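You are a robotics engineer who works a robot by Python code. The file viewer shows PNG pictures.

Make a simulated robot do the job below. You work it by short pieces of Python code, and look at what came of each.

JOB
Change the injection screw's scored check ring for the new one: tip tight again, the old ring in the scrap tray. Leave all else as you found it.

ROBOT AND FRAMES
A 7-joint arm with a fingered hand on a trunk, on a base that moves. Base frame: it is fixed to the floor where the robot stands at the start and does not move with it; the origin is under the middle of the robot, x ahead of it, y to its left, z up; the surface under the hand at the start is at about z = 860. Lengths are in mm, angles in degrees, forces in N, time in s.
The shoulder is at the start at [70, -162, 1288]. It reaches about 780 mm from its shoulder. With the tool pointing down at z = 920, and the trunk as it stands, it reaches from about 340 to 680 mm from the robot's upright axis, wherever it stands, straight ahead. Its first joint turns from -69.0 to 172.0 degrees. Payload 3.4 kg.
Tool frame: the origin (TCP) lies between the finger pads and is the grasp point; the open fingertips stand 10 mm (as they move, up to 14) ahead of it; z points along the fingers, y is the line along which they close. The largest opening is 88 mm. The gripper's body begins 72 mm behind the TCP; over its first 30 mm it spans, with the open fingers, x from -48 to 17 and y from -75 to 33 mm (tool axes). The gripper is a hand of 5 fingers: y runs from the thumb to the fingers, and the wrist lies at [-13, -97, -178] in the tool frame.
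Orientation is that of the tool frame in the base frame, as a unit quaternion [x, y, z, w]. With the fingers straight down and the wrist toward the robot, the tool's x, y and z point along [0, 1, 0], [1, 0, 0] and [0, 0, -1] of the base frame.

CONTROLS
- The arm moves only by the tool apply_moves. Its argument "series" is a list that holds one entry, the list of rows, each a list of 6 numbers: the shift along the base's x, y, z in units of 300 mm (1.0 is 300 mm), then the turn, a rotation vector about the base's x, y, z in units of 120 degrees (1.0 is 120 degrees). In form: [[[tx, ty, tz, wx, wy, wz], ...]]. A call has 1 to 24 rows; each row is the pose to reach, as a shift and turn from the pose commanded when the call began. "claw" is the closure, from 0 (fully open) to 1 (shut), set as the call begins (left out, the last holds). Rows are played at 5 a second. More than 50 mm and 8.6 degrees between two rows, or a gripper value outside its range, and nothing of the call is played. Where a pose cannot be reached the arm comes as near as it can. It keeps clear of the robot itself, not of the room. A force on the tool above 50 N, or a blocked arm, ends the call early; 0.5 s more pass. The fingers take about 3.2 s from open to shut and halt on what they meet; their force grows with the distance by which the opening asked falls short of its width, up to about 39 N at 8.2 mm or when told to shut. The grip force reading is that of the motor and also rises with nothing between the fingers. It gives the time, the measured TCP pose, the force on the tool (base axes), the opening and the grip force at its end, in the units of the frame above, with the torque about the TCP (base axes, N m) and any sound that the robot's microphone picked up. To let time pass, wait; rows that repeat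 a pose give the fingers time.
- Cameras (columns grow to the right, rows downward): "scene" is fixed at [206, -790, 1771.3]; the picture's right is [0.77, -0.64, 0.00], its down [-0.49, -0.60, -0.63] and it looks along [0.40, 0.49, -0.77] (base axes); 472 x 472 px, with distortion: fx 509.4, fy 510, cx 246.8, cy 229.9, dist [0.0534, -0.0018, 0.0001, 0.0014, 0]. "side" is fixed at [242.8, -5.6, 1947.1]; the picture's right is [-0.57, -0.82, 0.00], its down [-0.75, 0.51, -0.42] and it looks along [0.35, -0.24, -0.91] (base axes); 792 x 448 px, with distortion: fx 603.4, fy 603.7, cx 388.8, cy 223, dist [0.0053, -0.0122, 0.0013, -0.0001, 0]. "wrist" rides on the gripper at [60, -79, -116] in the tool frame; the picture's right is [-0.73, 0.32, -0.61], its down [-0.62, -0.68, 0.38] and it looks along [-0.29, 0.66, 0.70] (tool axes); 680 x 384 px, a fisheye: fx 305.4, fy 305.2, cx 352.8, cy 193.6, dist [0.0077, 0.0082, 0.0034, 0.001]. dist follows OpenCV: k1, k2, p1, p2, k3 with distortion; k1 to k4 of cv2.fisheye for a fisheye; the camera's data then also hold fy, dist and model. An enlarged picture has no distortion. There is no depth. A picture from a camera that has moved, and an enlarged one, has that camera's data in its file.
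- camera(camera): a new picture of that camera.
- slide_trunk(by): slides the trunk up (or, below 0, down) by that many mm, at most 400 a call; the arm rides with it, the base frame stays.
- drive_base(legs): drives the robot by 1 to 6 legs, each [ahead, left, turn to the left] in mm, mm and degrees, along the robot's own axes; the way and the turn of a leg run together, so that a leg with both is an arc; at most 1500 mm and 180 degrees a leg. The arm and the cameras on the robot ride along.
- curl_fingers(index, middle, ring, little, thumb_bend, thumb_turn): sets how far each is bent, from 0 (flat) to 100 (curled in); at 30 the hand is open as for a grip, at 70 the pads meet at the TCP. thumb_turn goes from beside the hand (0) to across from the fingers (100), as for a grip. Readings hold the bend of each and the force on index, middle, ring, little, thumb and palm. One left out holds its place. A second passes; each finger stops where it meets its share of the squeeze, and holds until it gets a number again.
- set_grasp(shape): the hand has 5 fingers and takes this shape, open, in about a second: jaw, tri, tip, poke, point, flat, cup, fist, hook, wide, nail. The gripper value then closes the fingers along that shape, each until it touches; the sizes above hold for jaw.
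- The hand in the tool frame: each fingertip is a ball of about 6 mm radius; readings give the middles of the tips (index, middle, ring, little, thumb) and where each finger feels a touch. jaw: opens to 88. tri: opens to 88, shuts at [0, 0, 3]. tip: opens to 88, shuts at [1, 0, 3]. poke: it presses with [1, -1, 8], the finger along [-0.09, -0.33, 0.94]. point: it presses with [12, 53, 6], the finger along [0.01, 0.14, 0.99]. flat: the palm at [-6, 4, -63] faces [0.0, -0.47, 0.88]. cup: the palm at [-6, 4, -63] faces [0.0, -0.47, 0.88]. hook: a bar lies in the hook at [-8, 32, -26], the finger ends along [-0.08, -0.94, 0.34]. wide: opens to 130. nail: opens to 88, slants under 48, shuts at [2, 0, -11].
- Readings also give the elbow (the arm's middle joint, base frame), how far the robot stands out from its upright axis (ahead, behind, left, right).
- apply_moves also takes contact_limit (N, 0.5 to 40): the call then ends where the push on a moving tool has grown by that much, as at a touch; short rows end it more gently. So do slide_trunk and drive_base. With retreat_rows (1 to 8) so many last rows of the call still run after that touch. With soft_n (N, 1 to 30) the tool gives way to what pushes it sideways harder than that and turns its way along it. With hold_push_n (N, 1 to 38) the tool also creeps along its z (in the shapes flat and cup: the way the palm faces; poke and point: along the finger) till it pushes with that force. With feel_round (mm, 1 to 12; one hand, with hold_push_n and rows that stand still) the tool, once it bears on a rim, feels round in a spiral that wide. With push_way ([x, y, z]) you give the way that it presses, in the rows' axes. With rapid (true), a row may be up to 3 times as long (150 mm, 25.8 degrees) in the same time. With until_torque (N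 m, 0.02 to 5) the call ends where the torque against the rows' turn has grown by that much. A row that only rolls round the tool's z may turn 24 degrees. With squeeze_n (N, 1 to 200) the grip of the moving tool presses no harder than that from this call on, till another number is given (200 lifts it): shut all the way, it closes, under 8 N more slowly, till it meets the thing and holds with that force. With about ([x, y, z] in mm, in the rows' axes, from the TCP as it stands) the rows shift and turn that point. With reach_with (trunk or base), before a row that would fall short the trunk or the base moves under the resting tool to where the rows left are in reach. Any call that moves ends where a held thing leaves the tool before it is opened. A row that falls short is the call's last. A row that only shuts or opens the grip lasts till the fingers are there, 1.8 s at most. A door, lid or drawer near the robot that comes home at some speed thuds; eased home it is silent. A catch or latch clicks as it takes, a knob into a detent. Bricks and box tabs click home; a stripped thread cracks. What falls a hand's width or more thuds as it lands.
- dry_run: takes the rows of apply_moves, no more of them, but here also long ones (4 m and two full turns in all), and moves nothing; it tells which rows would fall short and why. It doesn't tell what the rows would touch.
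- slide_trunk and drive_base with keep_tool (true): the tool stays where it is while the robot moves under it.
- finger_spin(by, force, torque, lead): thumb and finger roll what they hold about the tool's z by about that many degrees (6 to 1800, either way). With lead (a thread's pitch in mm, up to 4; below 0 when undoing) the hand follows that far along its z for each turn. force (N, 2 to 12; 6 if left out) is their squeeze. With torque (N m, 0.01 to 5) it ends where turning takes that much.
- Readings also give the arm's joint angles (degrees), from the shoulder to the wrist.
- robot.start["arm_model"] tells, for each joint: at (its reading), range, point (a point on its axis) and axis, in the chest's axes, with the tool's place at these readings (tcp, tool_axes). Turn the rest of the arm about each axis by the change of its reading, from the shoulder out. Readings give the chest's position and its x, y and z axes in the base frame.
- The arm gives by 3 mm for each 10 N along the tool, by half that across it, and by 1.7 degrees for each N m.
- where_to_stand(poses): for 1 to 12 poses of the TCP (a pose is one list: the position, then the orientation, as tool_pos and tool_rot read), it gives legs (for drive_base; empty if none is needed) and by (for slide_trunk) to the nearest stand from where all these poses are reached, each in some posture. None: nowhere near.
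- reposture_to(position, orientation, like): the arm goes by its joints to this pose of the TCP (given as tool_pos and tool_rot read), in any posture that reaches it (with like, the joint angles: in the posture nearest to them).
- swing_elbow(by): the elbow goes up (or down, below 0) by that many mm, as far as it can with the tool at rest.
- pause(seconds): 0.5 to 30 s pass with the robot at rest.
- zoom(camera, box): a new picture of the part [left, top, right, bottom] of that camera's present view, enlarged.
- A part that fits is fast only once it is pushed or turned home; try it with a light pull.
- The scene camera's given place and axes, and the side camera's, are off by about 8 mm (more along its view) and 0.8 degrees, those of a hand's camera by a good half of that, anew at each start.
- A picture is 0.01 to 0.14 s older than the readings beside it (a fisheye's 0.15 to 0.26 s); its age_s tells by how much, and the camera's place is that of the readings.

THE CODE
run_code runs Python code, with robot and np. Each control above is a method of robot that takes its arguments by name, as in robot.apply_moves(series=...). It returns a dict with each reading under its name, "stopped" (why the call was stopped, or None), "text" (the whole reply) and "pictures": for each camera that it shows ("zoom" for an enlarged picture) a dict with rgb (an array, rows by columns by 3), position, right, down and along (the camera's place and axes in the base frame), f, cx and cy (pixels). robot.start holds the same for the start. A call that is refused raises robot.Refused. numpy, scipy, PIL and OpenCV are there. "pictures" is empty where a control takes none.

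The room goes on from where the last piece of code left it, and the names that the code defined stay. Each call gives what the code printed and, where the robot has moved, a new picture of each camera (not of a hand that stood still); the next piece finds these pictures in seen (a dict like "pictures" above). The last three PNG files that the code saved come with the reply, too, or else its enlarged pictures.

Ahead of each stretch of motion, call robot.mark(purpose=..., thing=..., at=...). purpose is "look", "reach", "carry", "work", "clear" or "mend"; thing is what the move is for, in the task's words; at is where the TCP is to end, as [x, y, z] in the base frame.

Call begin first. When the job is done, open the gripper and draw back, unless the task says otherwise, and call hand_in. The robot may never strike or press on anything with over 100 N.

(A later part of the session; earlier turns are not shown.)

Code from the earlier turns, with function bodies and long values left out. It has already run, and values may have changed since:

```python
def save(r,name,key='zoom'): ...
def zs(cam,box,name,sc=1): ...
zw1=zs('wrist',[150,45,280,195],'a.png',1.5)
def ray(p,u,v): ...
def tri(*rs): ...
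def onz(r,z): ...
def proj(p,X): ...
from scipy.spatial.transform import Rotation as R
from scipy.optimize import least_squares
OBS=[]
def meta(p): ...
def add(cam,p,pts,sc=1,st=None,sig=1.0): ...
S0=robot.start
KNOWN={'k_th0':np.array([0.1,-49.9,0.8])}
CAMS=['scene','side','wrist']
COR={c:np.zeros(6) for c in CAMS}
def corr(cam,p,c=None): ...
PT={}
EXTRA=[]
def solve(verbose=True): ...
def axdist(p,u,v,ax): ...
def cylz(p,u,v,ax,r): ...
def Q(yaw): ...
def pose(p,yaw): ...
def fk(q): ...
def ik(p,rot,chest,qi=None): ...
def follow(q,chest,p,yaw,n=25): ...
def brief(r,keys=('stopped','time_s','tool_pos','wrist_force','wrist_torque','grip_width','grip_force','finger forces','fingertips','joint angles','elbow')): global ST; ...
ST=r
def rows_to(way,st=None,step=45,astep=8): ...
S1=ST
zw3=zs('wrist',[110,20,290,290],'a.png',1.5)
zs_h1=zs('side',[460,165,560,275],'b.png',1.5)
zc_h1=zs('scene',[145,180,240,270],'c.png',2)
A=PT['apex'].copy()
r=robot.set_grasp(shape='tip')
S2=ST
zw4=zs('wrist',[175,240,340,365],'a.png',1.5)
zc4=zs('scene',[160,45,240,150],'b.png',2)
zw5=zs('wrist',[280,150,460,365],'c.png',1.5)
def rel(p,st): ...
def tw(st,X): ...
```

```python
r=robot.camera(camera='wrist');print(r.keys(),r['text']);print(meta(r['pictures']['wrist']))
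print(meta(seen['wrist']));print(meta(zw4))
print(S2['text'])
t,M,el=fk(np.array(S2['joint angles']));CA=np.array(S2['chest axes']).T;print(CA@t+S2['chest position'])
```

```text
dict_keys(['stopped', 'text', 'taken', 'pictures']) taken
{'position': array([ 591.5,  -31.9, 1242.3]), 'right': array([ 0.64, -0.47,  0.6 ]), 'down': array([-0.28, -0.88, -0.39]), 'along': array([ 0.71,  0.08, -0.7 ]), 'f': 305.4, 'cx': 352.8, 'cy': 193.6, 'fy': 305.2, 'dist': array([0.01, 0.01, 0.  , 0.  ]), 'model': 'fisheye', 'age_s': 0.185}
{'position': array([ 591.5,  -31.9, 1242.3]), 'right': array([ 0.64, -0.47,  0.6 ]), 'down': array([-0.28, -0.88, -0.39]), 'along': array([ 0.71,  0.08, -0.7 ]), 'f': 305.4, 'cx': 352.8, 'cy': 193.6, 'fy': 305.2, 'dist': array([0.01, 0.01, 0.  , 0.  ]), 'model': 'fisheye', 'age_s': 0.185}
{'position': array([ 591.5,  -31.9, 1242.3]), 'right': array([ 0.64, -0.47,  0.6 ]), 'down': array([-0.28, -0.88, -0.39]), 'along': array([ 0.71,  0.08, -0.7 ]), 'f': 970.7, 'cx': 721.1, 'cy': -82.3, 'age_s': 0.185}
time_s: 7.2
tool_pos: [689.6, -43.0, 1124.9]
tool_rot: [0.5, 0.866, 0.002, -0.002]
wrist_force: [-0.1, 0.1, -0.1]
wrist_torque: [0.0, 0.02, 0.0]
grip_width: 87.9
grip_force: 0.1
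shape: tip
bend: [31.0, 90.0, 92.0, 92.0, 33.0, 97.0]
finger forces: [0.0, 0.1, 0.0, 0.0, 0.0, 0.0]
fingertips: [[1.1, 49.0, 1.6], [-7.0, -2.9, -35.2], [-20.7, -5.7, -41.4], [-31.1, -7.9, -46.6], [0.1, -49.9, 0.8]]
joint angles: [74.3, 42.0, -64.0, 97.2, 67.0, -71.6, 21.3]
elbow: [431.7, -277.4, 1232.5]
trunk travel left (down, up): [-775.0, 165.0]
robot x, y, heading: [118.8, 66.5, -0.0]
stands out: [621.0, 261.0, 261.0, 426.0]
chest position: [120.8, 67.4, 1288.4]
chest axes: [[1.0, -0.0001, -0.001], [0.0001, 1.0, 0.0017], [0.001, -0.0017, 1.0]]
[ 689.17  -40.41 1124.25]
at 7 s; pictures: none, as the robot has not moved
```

```python
MT=np.array([59.7,-78.7,-116.2])
_a=np.array([-28.89,65.66,69.66]);_r=np.array([-72.58,32.43,-60.67]);_a/=np.linalg.norm(_a);_r-=_a*(_a@_r);_r/=np.linalg.norm(_r)
MR=np.array([_r,np.cross(_a,_r),_a]).T
def tool_from_cam(p):
    M=np.array([p['right'],p['down'],p['along']],float).T;Rt=R.from_matrix(M@MR.T)
    return np.array(p['position'],float)-Rt.apply(MT),Rt
STANDS={}
def stand(name,st,wp):
    t,Rt=tool_from_cam(wp);R2=R.from_quat(st['tool_rot'])
    STANDS[name]=((t+np.array(st['tool_pos']))/2,R.from_rotvec((Rt*R2.inv()).as_rotvec()/2)*R2);print(name,t-st['tool_pos'])
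stand('S0',S0,zw1);stand('S1',S1,zw3);stand('S2',S2,zw4)
for o in OBS:
    o['s']=None;o['tool']=o['st'] is not None
    pos=tool_from_cam(o['p'])[0] if o['cam']=='wrist' else (o['st'][0] if o['tool'] else None)
    if pos is not None: o['s']=min(STANDS,key=lambda k:np.linalg.norm(STANDS[k][0]-pos))
def add(cam,p,pts,sc=1,s=None,tool=False,sig=1.0):
    for n,(u,v) in pts.items():
        OBS.append(dict(cam=cam,p=meta(p),n=n,uv=np.array([(u+.5)/sc-.5,(v+.5)/sc-.5]),s=s,tool=tool,sig=sig))
DS={}
def spose(s,d=None):
    d=DS.get(s,np.zeros(6)) if d is None else d
    return STANDS[s][0]+d[:3],R.from_rotvec(np.radians(d[3:]))*STANDS[s][1]
def wcam(p,tp=None,c=None):
    t,Rt=tp if tp is not None else (np.zeros(3),R.identity())
    q=dict(f=p['f'],cx=p['cx'],cy=p['cy'],position=t+Rt.apply(MT));q['right'],q['down'],q['along']=(Rt.as_matrix()@MR).T
    return corr('wrist',q,c)
def solve(show=None):
    names=sorted({o['n'] for o in OBS if not o['n'].startswith('k_')});SN=list(STANDS)
    for n in names:
        if n not in PT:
            os_=[o for o in OBS if o['n']==n]
            PT[n]=np.array([0,0,-20.]) if os_[0]['tool'] else tri(*[ray(o['p'],*o['uv']) for o in os_])[0]
    x0=np.concatenate([COR[c] for c in CAMS]+[PT[n] for n in names]+[DS.get(s,np.zeros(6)) for s in SN]);k0=18+3*len(names)
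    def res(x):
        C={c:x[6*i:6*i+6] for i,c in enumerate(CAMS)}
        P={n:x[18+3*i:21+3*i] for i,n in enumerate(names)};P.update(KNOWN)
        SP={s:spose(s,x[k0+6*i:k0+6*i+6]) for i,s in enumerate(SN)};out=[];cache={}
        for o in OBS:
            X=P[o['n']]
            if o['tool']: X=SP[o['s']][0]+SP[o['s']][1].apply(X)
            key=(o['cam'],o['s'] if o['cam']=='wrist' else 0)
            if key not in cache: cache[key]=wcam(o['p'],SP[o['s']],C['wrist']) if o['cam']=='wrist' else corr(o['cam'],o['p'],C[o['cam']])
            q=dict(cache[key],f=o['p']['f'],cx=o['p']['cx'],cy=o['p']['cy'])
            out+=list((proj(q,X)-o['uv'])/o['sig'])
        for c in CAMS: out+=list(C[c]/((0.55 if c=='wrist' else 1)*np.array([5,5,8,.5,.5,.5])))
        out+=list((x[k0:].reshape(-1,6)/np.array([.6,.6,.6,.08,.08,.08])).ravel())
        for g in (['b1','b2','b3','b4'],['p1','p2','p3','p4'],['r0','r1'],['c1','c2','c3','c4']):
            z=np.array([P[n][2] for n in g]);out+=list((z-z.mean())/0.1)
        out+=list((np.mean([P[n][:2] for n in ['b1','b2','b3','b4']],0)-P['apex'][:2])/0.3)
        for e in EXTRA: out+=list(np.atleast_1d(e(P)))
        return np.array(out)
    s=least_squares(res,x0);sd=np.sqrt(np.diag(np.linalg.pinv(s.jac.T@s.jac)))
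    for i,c in enumerate(CAMS): COR[c]=s.x[6*i:6*i+6]
    for i,n in enumerate(names): PT[n]=s.x[18+3*i:21+3*i]
    for i,n in enumerate(SN): DS[n]=s.x[k0+6*i:k0+6*i+6]
    print('cost',s.cost,len(s.fun)); print(COR);print(DS)
    for i,n in enumerate(names):
        if show is None or n in show: print(n,PT[n],sd[18+3*i:21+3*i])
    for i,o in enumerate(OBS):
        if np.abs(s.fun[2*i:2*i+2]).max()>1.8: print('res',i,o['cam'],o['n'],s.fun[2*i:2*i+2])
add('wrist',zw5,dict(k_ix=(509,166),k_th0=(245,838)),1.5,'S2',True,4)
add('scene',zc4,dict(k_mid=(402,330),k_rg=(449,328)),2,'S2',True,3)
solve(['apex','p1','p2','ring','r0','b1'])
```

```text
S0 [ 1.48 -0.22 -0.32]
S1 [ 1.25 -0.28 -0.24]
S2 [-0.12 -0.49  1.1 ]
cost 20.43358452350731 222
{'scene': array([ 6.79,  1.48, -2.19, -0.08,  0.46, -0.57]), 'side': array([ 0.2 , -1.77, -3.14,  0.18,  0.22, -0.06]), 'wrist': array([-0.03, -1.18, -8.44,  0.36, -0.2 ,  0.26])}
{'S0': array([ 0.45,  0.24, -0.11,  0.04, -0.02,  0.02]), 'S1': array([-0.7 ,  0.02,  0.36, -0.02,  0.02, -0.  ]), 'S2': array([ 0.18, -0.17, -0.28,  0.02, -0.01, -0.  ])}
apex [ 686.06  -46.27 1068.66] [0.9  0.75 1.03]
b1 [738.48 -19.48 876.36] [1.08 0.88 1.38]
p1 [ 588.66 -158.53  875.04] [0.88 0.73 1.3 ]
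p2 [ 566.83 -214.3   875.05] [0.86 0.7  1.3 ]
r0 [ 601.85 -124.21  866.44] [0.91 0.76 1.36]
ring [ 531.19 -293.72  894.59] [0.86 0.7  1.35]
res 5 scene apex [ 0.08 -1.84]
at 7 s; pictures: none, as the robot has not moved
```

```python
CMD=dict(tool_pos=[float(A[0]),float(A[1]),1125.],tool_rot=Q(30).as_quat())
def go(way,step=45,astep=8,hold=0,**kw):
    global CMD
    rw=rows_to(way,CMD,step,astep);rw+=[rw[-1]]*hold
    r=robot.apply_moves(series=[rw],**kw)
    p,rt=way[-1];rt=Q(rt) if np.isscalar(rt) else rt
    CMD=dict(tool_pos=list(map(float,p)),tool_rot=rt.as_quat())
    if r['stopped'] or 'hold_push_n' in kw or 'soft_n' in kw: CMD=dict(tool_pos=r['tool_pos'],tool_rot=r['tool_rot'])
    brief(r)
    extra=[l for l in r['text'].split('\n') if l.split(':')[0] not in S2]
    if extra: print(extra)
    return r
def tcp_for(ax,yaw,z,off=(0.6,-0.4)):
    return [float(x) for x in np.r_[ax[:2]-Q(yaw).apply([off[0],off[1],0])[:2],z]]
A=PT['apex'].copy()
g=tcp_for(A,30,1040.5)
robot.mark(purpose='reach',thing='screw tip',at=g)
r=go([(tcp_for(A,30,1085),30),(tcp_for(A,30,1055),30)],step=20,claw=0.45)
r=go([(g,30)],step=5,contact_limit=3,hold=1)
S3=r
zw6=zs('wrist',[280,170,440,330],'a.png',1.5)
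zc6=zs('scene',[160,85,240,165],'b.png',2)
zs6=zs('side',[215,205,300,285],'c.png',1.5)
```

```text
{'stopped': None, 'time_s': 8.7, 'tool_pos': [687.9, -47.0, 1053.4], 'wrist_force': [-0.5, -0.4, 0.5], 'wrist_torque': [0.01, 0.01, 0.01], 'grip_width': 47.4, 'grip_force': 0.1, 'finger forces': [0.0, 0.0, 0.0, 0.0, 0.1, 0.1], 'fingertips': [[0.0, 30.3, 2.7], [-6.7, -3.2, -38.9], [-20.3, -6.2, -46.1], [-30.7, -7.2, -51.5], [-0.4, -29.7, 4.2]], 'joint angles': [68.0, 43.1, -68.8, 96.4, 62.0, -62.3, 21.7], 'elbow': [420.0, -284.1, 1206.9]}
tilt/yaw [ 0.41 -0.03 30.15]
["joints allow a turn about the tool's z of: [120.0, -70.0]"]
{'stopped': None, 'time_s': 9.7, 'tool_pos': [688.3, -47.0, 1040.2], 'wrist_force': [-0.6, -0.1, -0.9], 'wrist_torque': [0.05, -0.02, 0.0], 'grip_width': 47.5, 'grip_force': 0.1, 'finger forces': [0.0, 0.1, 0.1, 0.1, 0.0, 0.0], 'fingertips': [[0.0, 30.3, 2.7], [-6.7, -3.2, -38.9], [-20.3, -6.2, -46.1], [-30.7, -7.2, -51.5], [-0.4, -29.7, 4.2]], 'joint angles': [66.4, 43.0, -69.2, 96.0, 60.7, -60.8, 21.7], 'elbow': [416.4, -284.4, 1198.3]}
tilt/yaw [ 0.31 -0.08 30.  ]
["joints allow a turn about the tool's z of: [120.0, -70.0]"]
3.87 times; it has an f, cx and cy of its own 1182.6 307.9 95.8
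5.91 times; it has an f, cx and cy of its own 3010.8 512.2 853.0
5.59 times; it has an f, cx and cy of its own 3374.7 1129.9 100.7
at 10 s; pictures: scene, wrist, side, a.png, b.png, c.png
```

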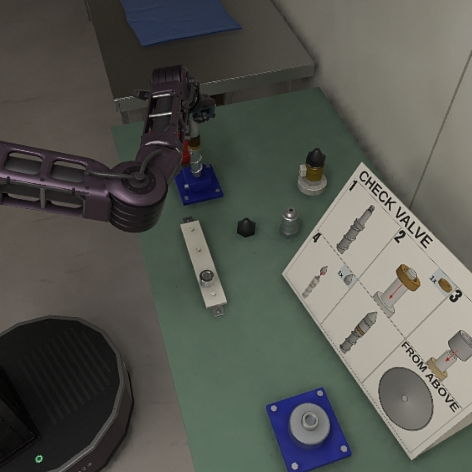

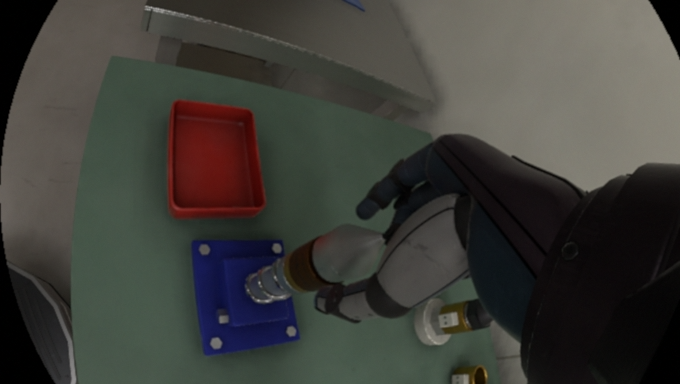

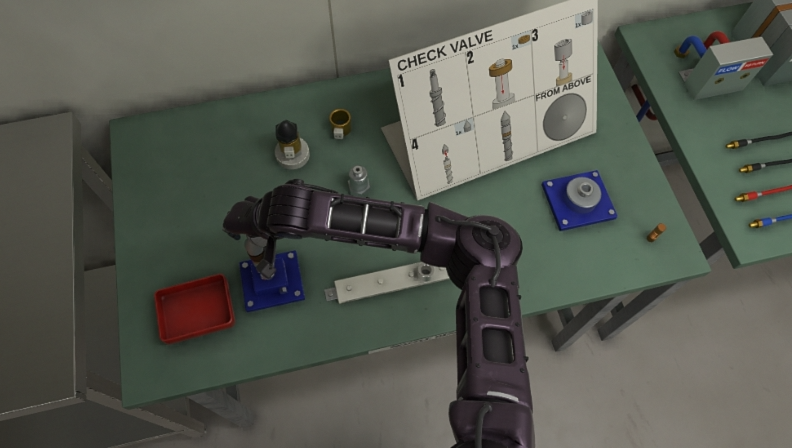

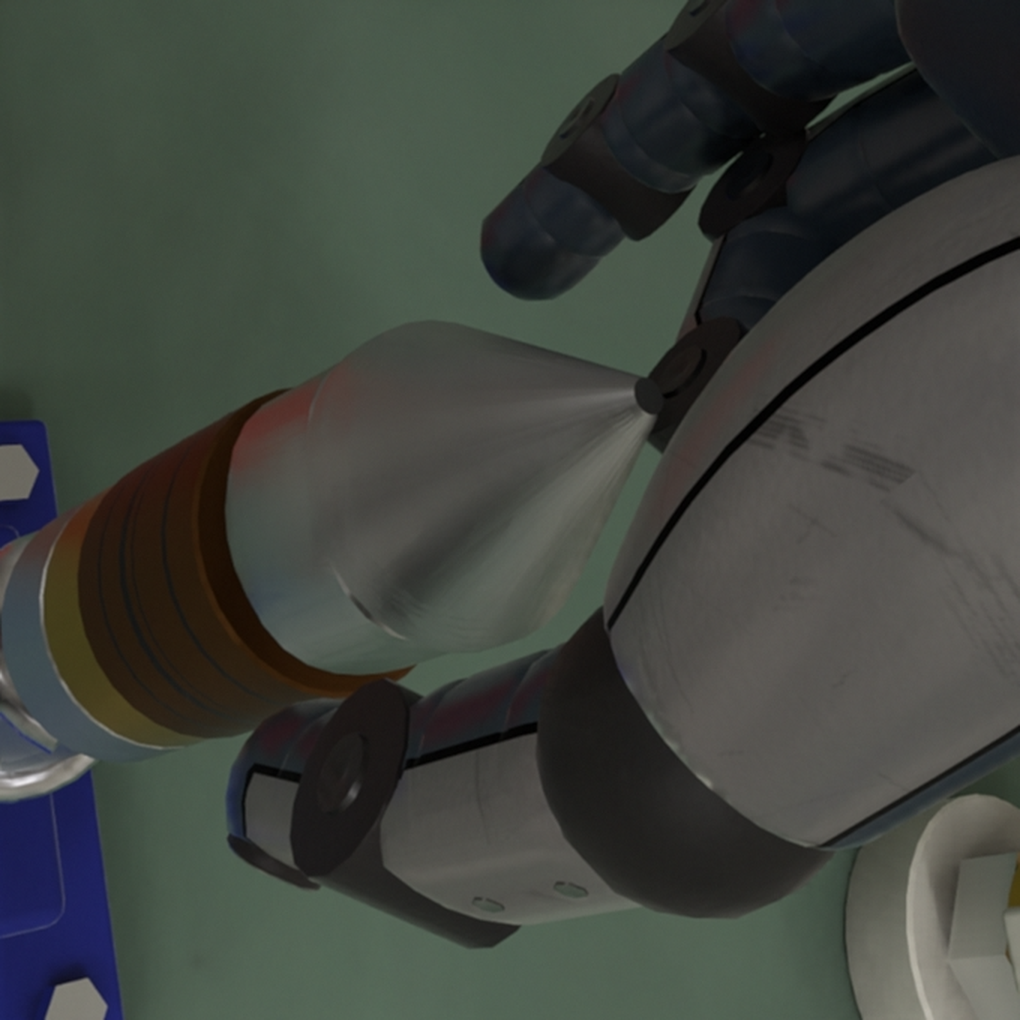

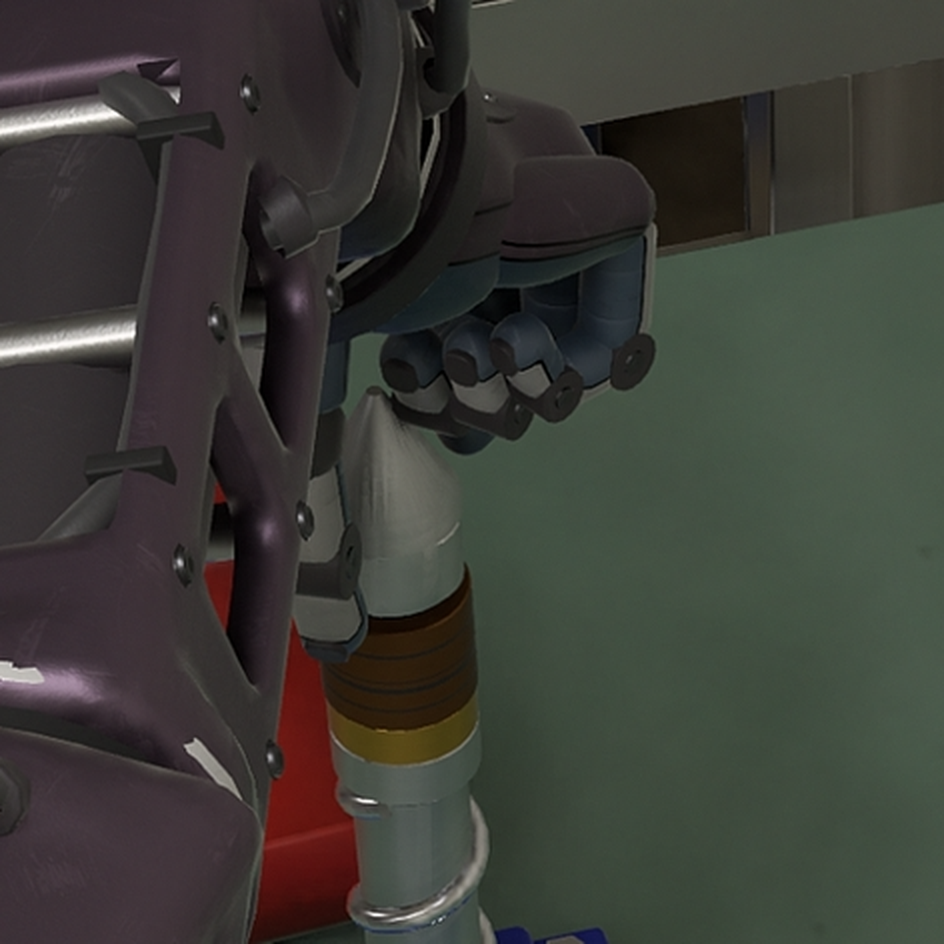

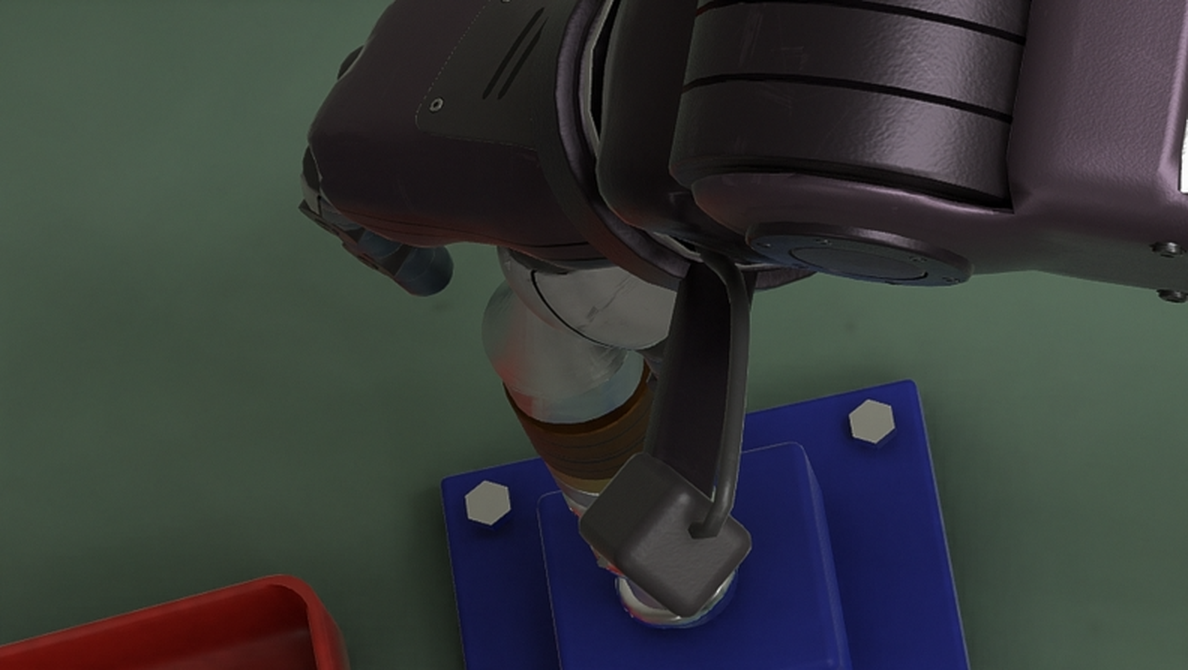

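```python
stand('S3',S3,zw6)
KNOWN['k_ix3']=np.array([0,30.3,2.7]);KNOWN['k_th3']=np.array([-.4,-29.7,4.2]);KNOWN['k_mid3']=np.array([-6.7,-3.2,-38.9])
add('wrist',zw6,dict(apex=(649,396)),1.5,'S3')
add('wrist',zw6,dict(k_ix3=(536,246)),1.5,'S3',True,4)
add('side',zs6,dict(h1=(436,104)),1.5,'S3',True,1)
add('side',zs6,dict(k_ix3=(425,268)),1.5,'S3',True,2.5)
add('side',zs6,dict(b1=(488,502),b2=(872,420)),1.5)
add('scene',zc6,dict(k_th3=(332,625),k_mid3=(412,358),k_ix3=(466,423)),2,'S3',True,3)
zw7=zs('wrist',[180,230,310,360],'a.png',1.5)
solve(['apex','p1','p2','ring','r0','b1','h1'])
t,Rt=spose('S3');print(t,g,'apex in tool',Rt.inv().apply(PT['apex']-t))
```

```text
S3 [-0.52 -0.72 -1.18]
3.91 times; it has an f, cx and cy of its own 1194.7 849.1 -141.3
cost 22.58842695897487 246
{'scene': array([ 6.46,  2.36, -1.81, -0.06,  0.48, -0.57]), 'side': array([ 0.93, -1.48, -2.98,  0.19,  0.21, -0.05]), 'wrist': array([-0.11, -1.14, -8.29,  0.31, -0.19,  0.25])}
{'S0': array([ 0.45,  0.25, -0.08,  0.04, -0.01,  0.02]), 'S1': array([-0.69, -0.  ,  0.33, -0.03,  0.03, -0.  ]), 'S2': array([-0.  , -0.44, -0.52,  0.03, -0.03, -0.01]), 'S3': array([ 0.19,  0.3 ,  0.25,  0.01,  0.  , -0.  ])}
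apex [ 685.86  -46.74 1068.16] [0.64 0.52 0.73]
b1 [738.31 -19.98 875.93] [0.78 0.63 1.03]
h1 [  1.2    1.86 -98.21] [0.53 0.62 1.09]
p1 [ 588.43 -158.93  874.68] [0.7  0.56 0.99]
p2 [ 566.6  -214.69  874.69] [0.7  0.54 0.99]
r0 [ 601.65 -124.62  866.05] [0.73 0.59 1.06]
ring [ 530.92 -294.08  894.29] [0.73 0.55 1.09]
res 5 scene apex [ 0.14 -1.84]
[ 688.23  -47.06 1039.86] [686.7027823293154, -46.59374698567682, 1040.5] apex in tool [  1.62  -1.83 -28.29]
at 10 s; pictures: a.png
```

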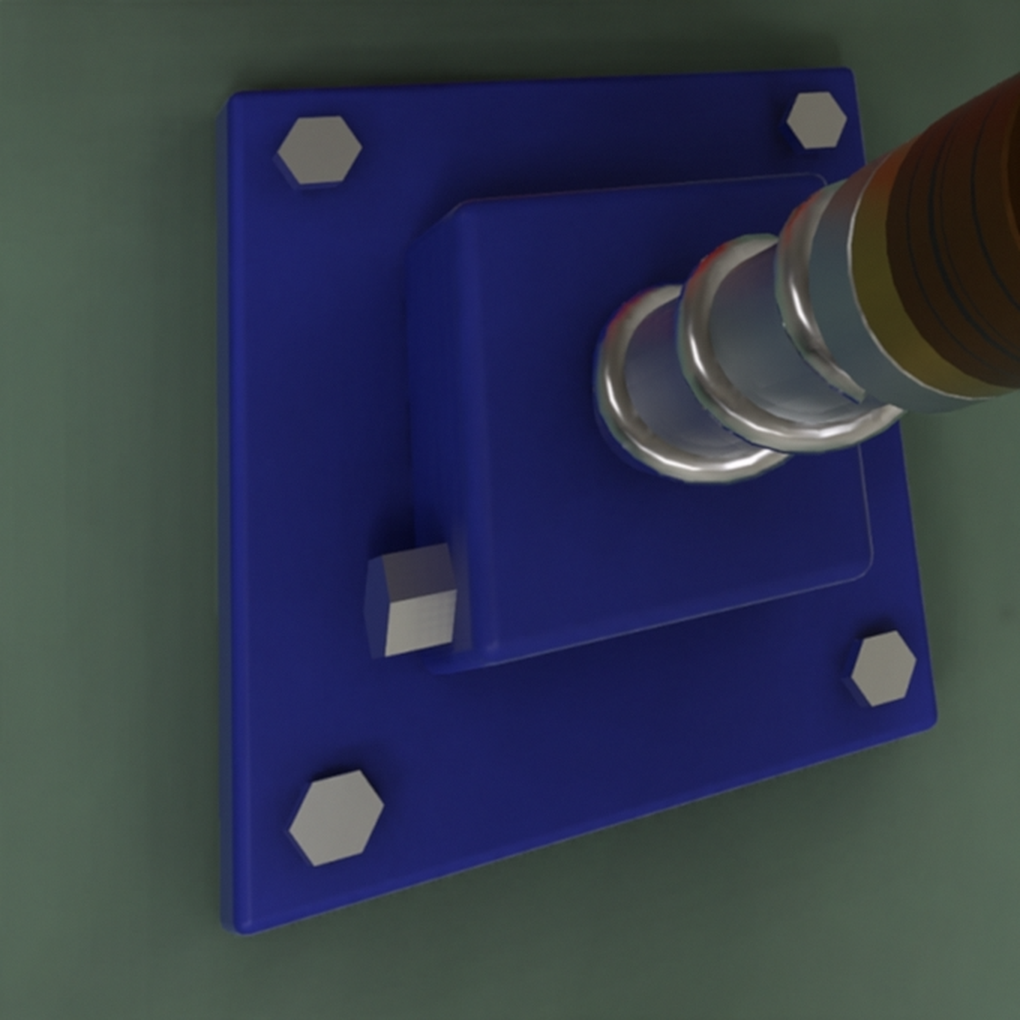

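```python
add('wrist',zw7,dict(b4=(320,150),b3=(336,818),b2=(883,668),b1=(817,120)),1.5,'S3')
solve(['apex'])
t,Rt=spose('S3');d=PT['apex']-(t+Rt.apply([-0.1,0.2,-28.3]));d[2]=0;print(d)
g=np.array(CMD['tool_pos'])+d
robot.mark(purpose='reach',thing='screw tip',at=[float(x) for x in t+d])
r=go([(g,30)],claw=1.0,squeeze_n=25,hold=5)
S4=r
zw8=zs('wrist',[280,170,440,330],'a.png',1.5)
zc8=zs('scene',[160,85,240,165],'b.png',2)
```

```text
cost 25.63106265053776 254
{'scene': array([ 6.29,  2.21, -1.72, -0.07,  0.49, -0.56]), 'side': array([ 0.62, -1.39, -2.98,  0.19,  0.22, -0.05]), 'wrist': array([-0.33, -1.38, -9.09,  0.29, -0.14,  0.26])}
{'S0': array([ 0.45,  0.24, -0.2 ,  0.02, -0.  ,  0.01]), 'S1': array([-0.66, -0.05,  0.19, -0.05,  0.02, -0.01]), 'S2': array([ 0.33, -0.46, -0.64,  0.02, -0.05, -0.01]), 'S3': array([-0.17,  0.37,  0.64,  0.06,  0.04,  0.02])}
apex [ 685.93  -46.67 1068.19] [0.64 0.52 0.73]
res 5 scene apex [ 0.14 -1.83]
[-2.2   0.49  0.  ]
{'stopped': None, 'time_s': 11.3, 'tool_pos': [684.1, -48.4, 1038.0], 'wrist_force': [1.9, -2.6, 1.3], 'wrist_torque': [0.07, 0.06, -0.05], 'grip_width': 18.3, 'grip_force': 25.2, 'finger forces': [24.9, 3.2, 0.0, 0.0, 25.3, 0.0], 'fingertips': [[1.1, 15.4, 3.8], [-6.8, -2.1, -44.2], [-21.2, -5.2, -49.3], [-30.2, -6.2, -54.5], [1.1, -17.9, 2.0]], 'joint angles': [66.1, 43.4, -69.2, 97.0, 60.1, -60.9, 22.6], 'elbow': [415.0, -285.4, 1199.7]}
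tilt/yaw [ 0.41 -0.03 29.84]
['mean force: [3.4, -2.08, 1.16]', 'touch: [[1.3, 14.1, 4.0], [-3.1, 0.7, -25.2], -, -, [-0.1, -15.2, 2.5]]', "joints allow a turn about the tool's z of: [120.0, -80.0]"]
3.87 times; it has an f, cx and cy of its own 1182.6 307.9 95.8
5.91 times; it has an f, cx and cy of its own 3010.8 512.2 853.0
at 11 s; pictures: scene, wrist, side, a.png, b.png
```

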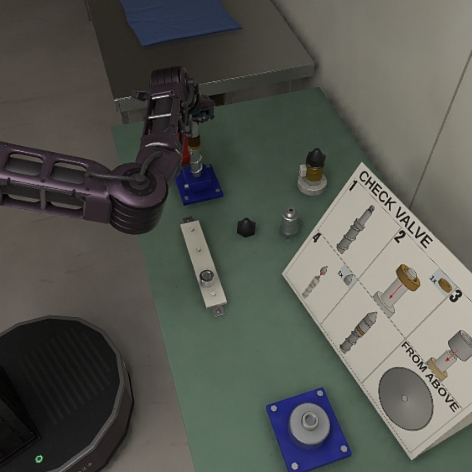

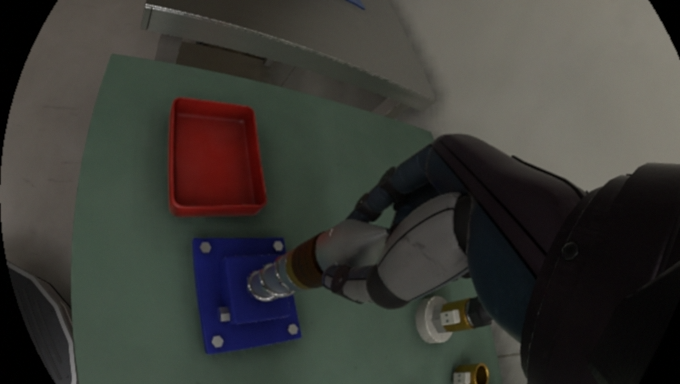

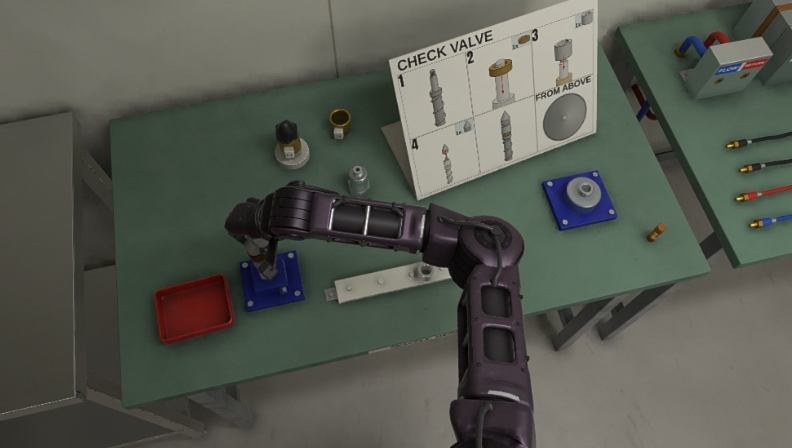

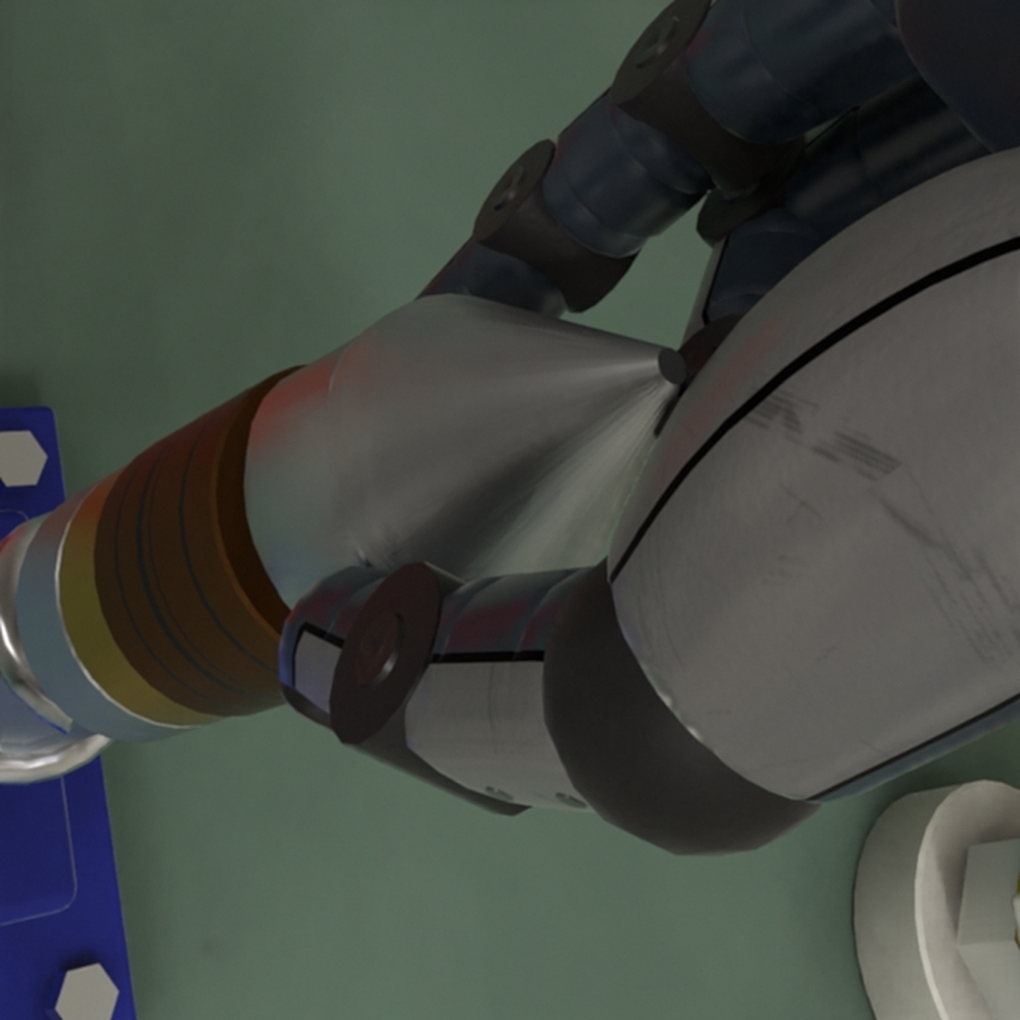

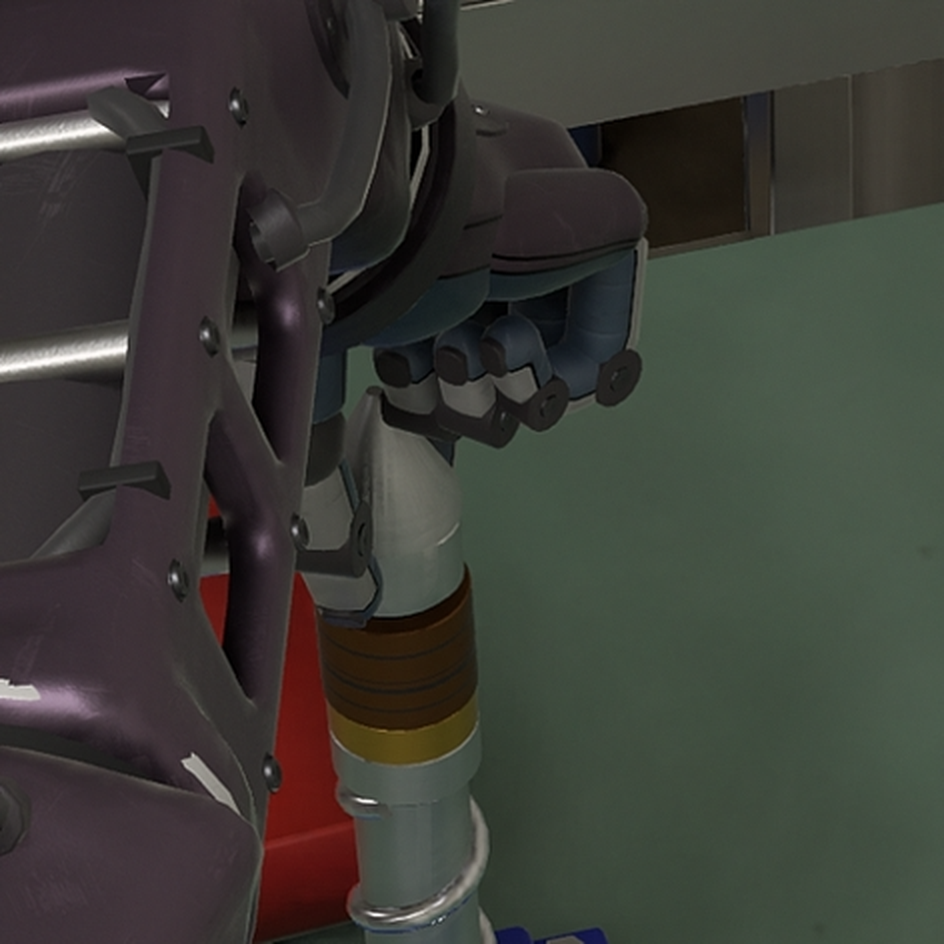

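```python
robot.mark(purpose='work',thing='screw tip',at=[686,-46.5,1040])
g=np.array(CMD['tool_pos'])
r=go([(g,50),(g+[0,0,0.3],70)],astep=2.5,until_torque=0.35)
zw9=zs('wrist',[280,170,440,330],'a.png',1.5)
```

```text
{'stopped': None, 'time_s': 17.1, 'tool_pos': [677.2, -42.7, 1040.5], 'wrist_force': [-14.6, 8.0, -2.5], 'wrist_torque': [0.04, -0.02, 0.04], 'grip_width': 17.0, 'grip_force': 24.9, 'finger forces': [22.4, 4.5, 0.0, 0.0, 20.2, 0.1], 'fingertips': [[1.9, 8.7, 1.6], [-6.9, -0.6, -50.8], [-21.3, -3.9, -54.7], [-31.3, -3.5, -58.8], [3.2, -15.1, 1.5]], 'joint angles': [67.2, 39.1, -65.5, 79.5, 93.0, -65.9, -37.8], 'elbow': [432.7, -265.4, 1200.2]}
tilt/yaw [ 0.34  0.06 69.96]
['touch: [[1.2, 9.1, 2.9], [-8.8, -1.1, -27.5], -, -, [1.1, -13.8, 1.6]]', "joints allow a turn about the tool's z of: [160.0, -40.0]"]
3.87 times; it has an f, cx and cy of its own 1182.6 307.9 95.8
at 17 s; pictures: scene, wrist, side, a.png
```

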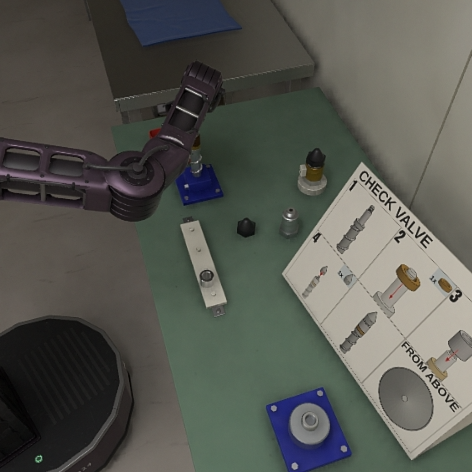

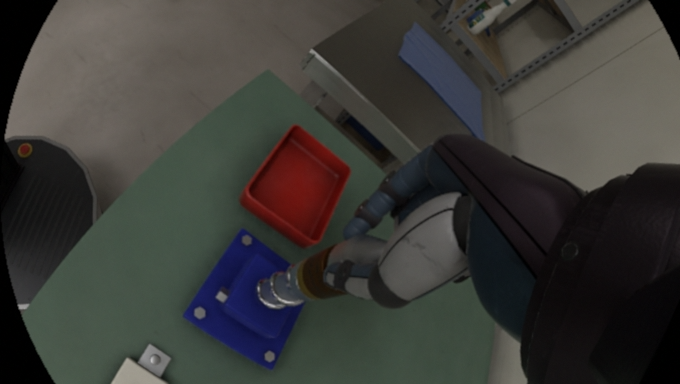

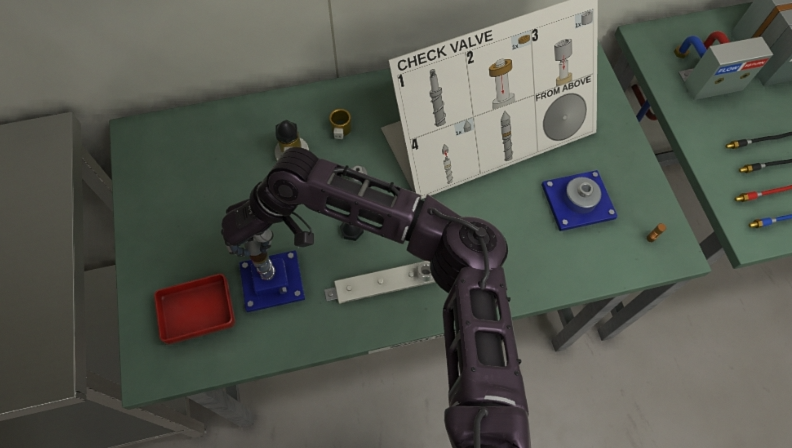

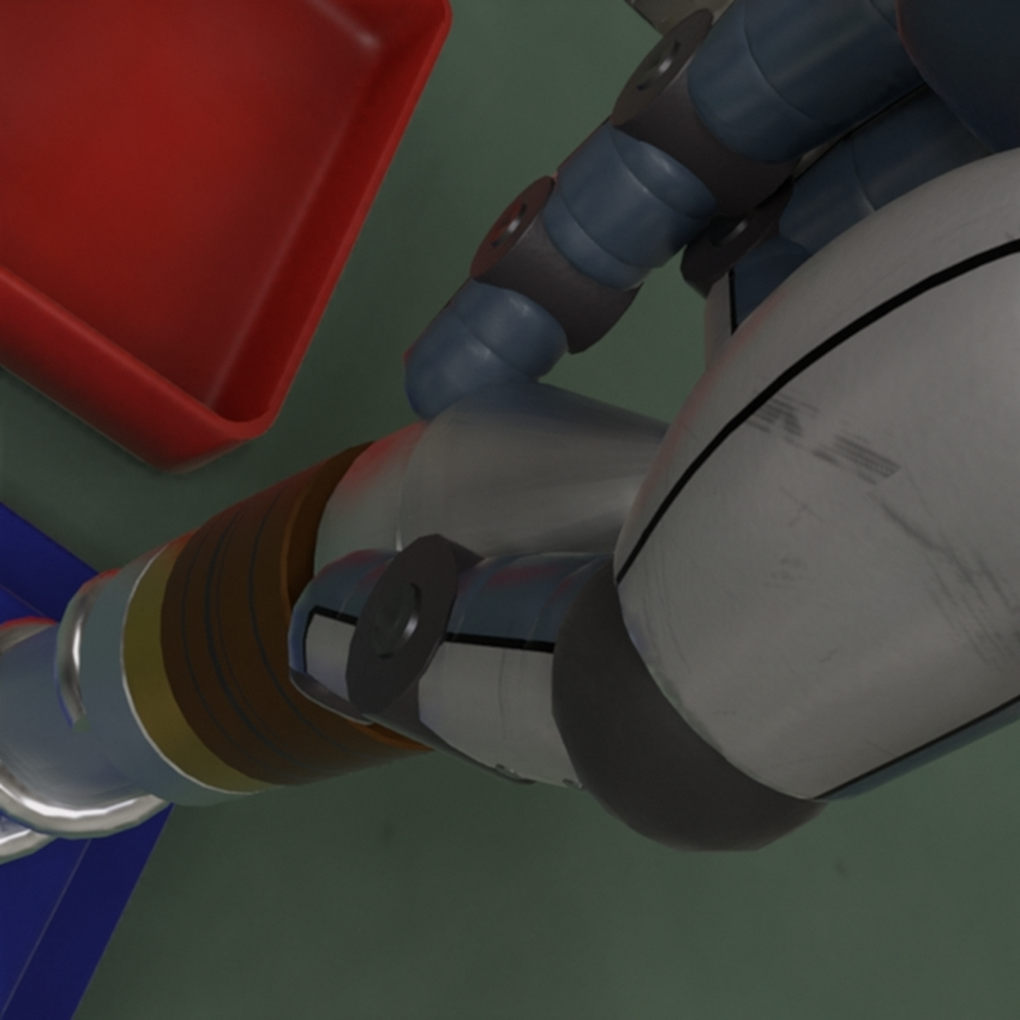

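```python
print(r['text'])
robot.mark(purpose='work',thing='screw tip',at=[686,-46.5,1042])
g=np.array(CMD['tool_pos'])
r=go([(g,70),(g,70),(g+[0,0,1],66),(g+[0,0,2],35)],claw=0.42)
S5=r
zw10=zs('wrist',[280,170,440,330],'a.png',1.5)
zw11=zs('wrist',[180,230,310,360],'b.png',1.5)
zc10=zs('scene',[160,85,240,165],'c.png',2)
stand('S5',S5,zw10)
```

```text
time_s: 17.1
tool_pos: [677.2, -42.7, 1040.5]
tool_rot: [0.174, 0.985, 0.0, -0.003]
wrist_force: [-14.6, 8.0, -2.5]
wrist_torque: [0.04, -0.02, 0.04]
grip_width: 17.0
grip_force: 24.9
shape: tip
bend: [67.0, 100.0, 100.0, 100.0, 61.0, 100.0]
finger forces: [22.4, 4.5, 0.0, 0.0, 20.2, 0.1]
fingertips: [[1.9, 8.7, 1.6], [-6.9, -0.6, -50.8], [-21.3, -3.9, -54.7], [-31.3, -3.5, -58.8], [3.2, -15.1, 1.5]]
touch: [[1.2, 9.1, 2.9], [-8.8, -1.1, -27.5], -, -, [1.1, -13.8, 1.6]]
joint angles: [67.2, 39.1, -65.5, 79.5, 93.0, -65.9, -37.8]
elbow: [432.7, -265.4, 1200.2]
joints allow a turn about the tool's z of: [160.0, -40.0]
trunk travel left (down, up): [-775.0, 165.0]
robot x, y, heading: [118.7, 66.6, -0.0]
stands out: [613.0, 261.0, 261.0, 411.0]
chest position: [117.3, 69.1, 1289.2]
chest axes: [[1.0, 0.0, 0.0021], [0.0, 1.0, -0.0003], [-0.0021, 0.0003, 1.0]]
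{'stopped': None, 'time_s': 20.6, 'tool_pos': [684.6, -47.1, 1042.7], 'wrist_force': [0.0, -1.1, 0.4], 'wrist_torque': [0.04, 0.0, 0.0], 'grip_width': 49.2, 'grip_force': 0.0, 'finger forces': [0.1, 0.5, 0.1, 0.0, 0.1, 0.0], 'fingertips': [[-0.1, 30.9, 2.8], [-6.9, -2.4, -40.5], [-21.0, -6.2, -46.9], [-31.1, -7.3, -52.3], [-0.5, -32.5, 2.0]], 'joint angles': [66.1, 43.3, -67.8, 95.6, 64.3, -60.7, 14.9], 'elbow': [416.6, -283.5, 1199.0]}
tilt/yaw [ 0.    0.   34.97]
['touch: [-, [-3.6, 0.0, -23.3], -, -, -]', "joints allow a turn about the tool's z of: [120.0, -70.0]"]
3.87 times; it has an f, cx and cy of its own 1182.6 307.9 95.8
3.91 times; it has an f, cx and cy of its own 1194.7 849.1 -141.3
5.91 times; it has an f, cx and cy of its own 3010.8 512.2 853.0
S5 [ 1.48  0.96 -0.82]
at 21 s; pictures: scene, wrist, side, a.png, b.png, c.png
```

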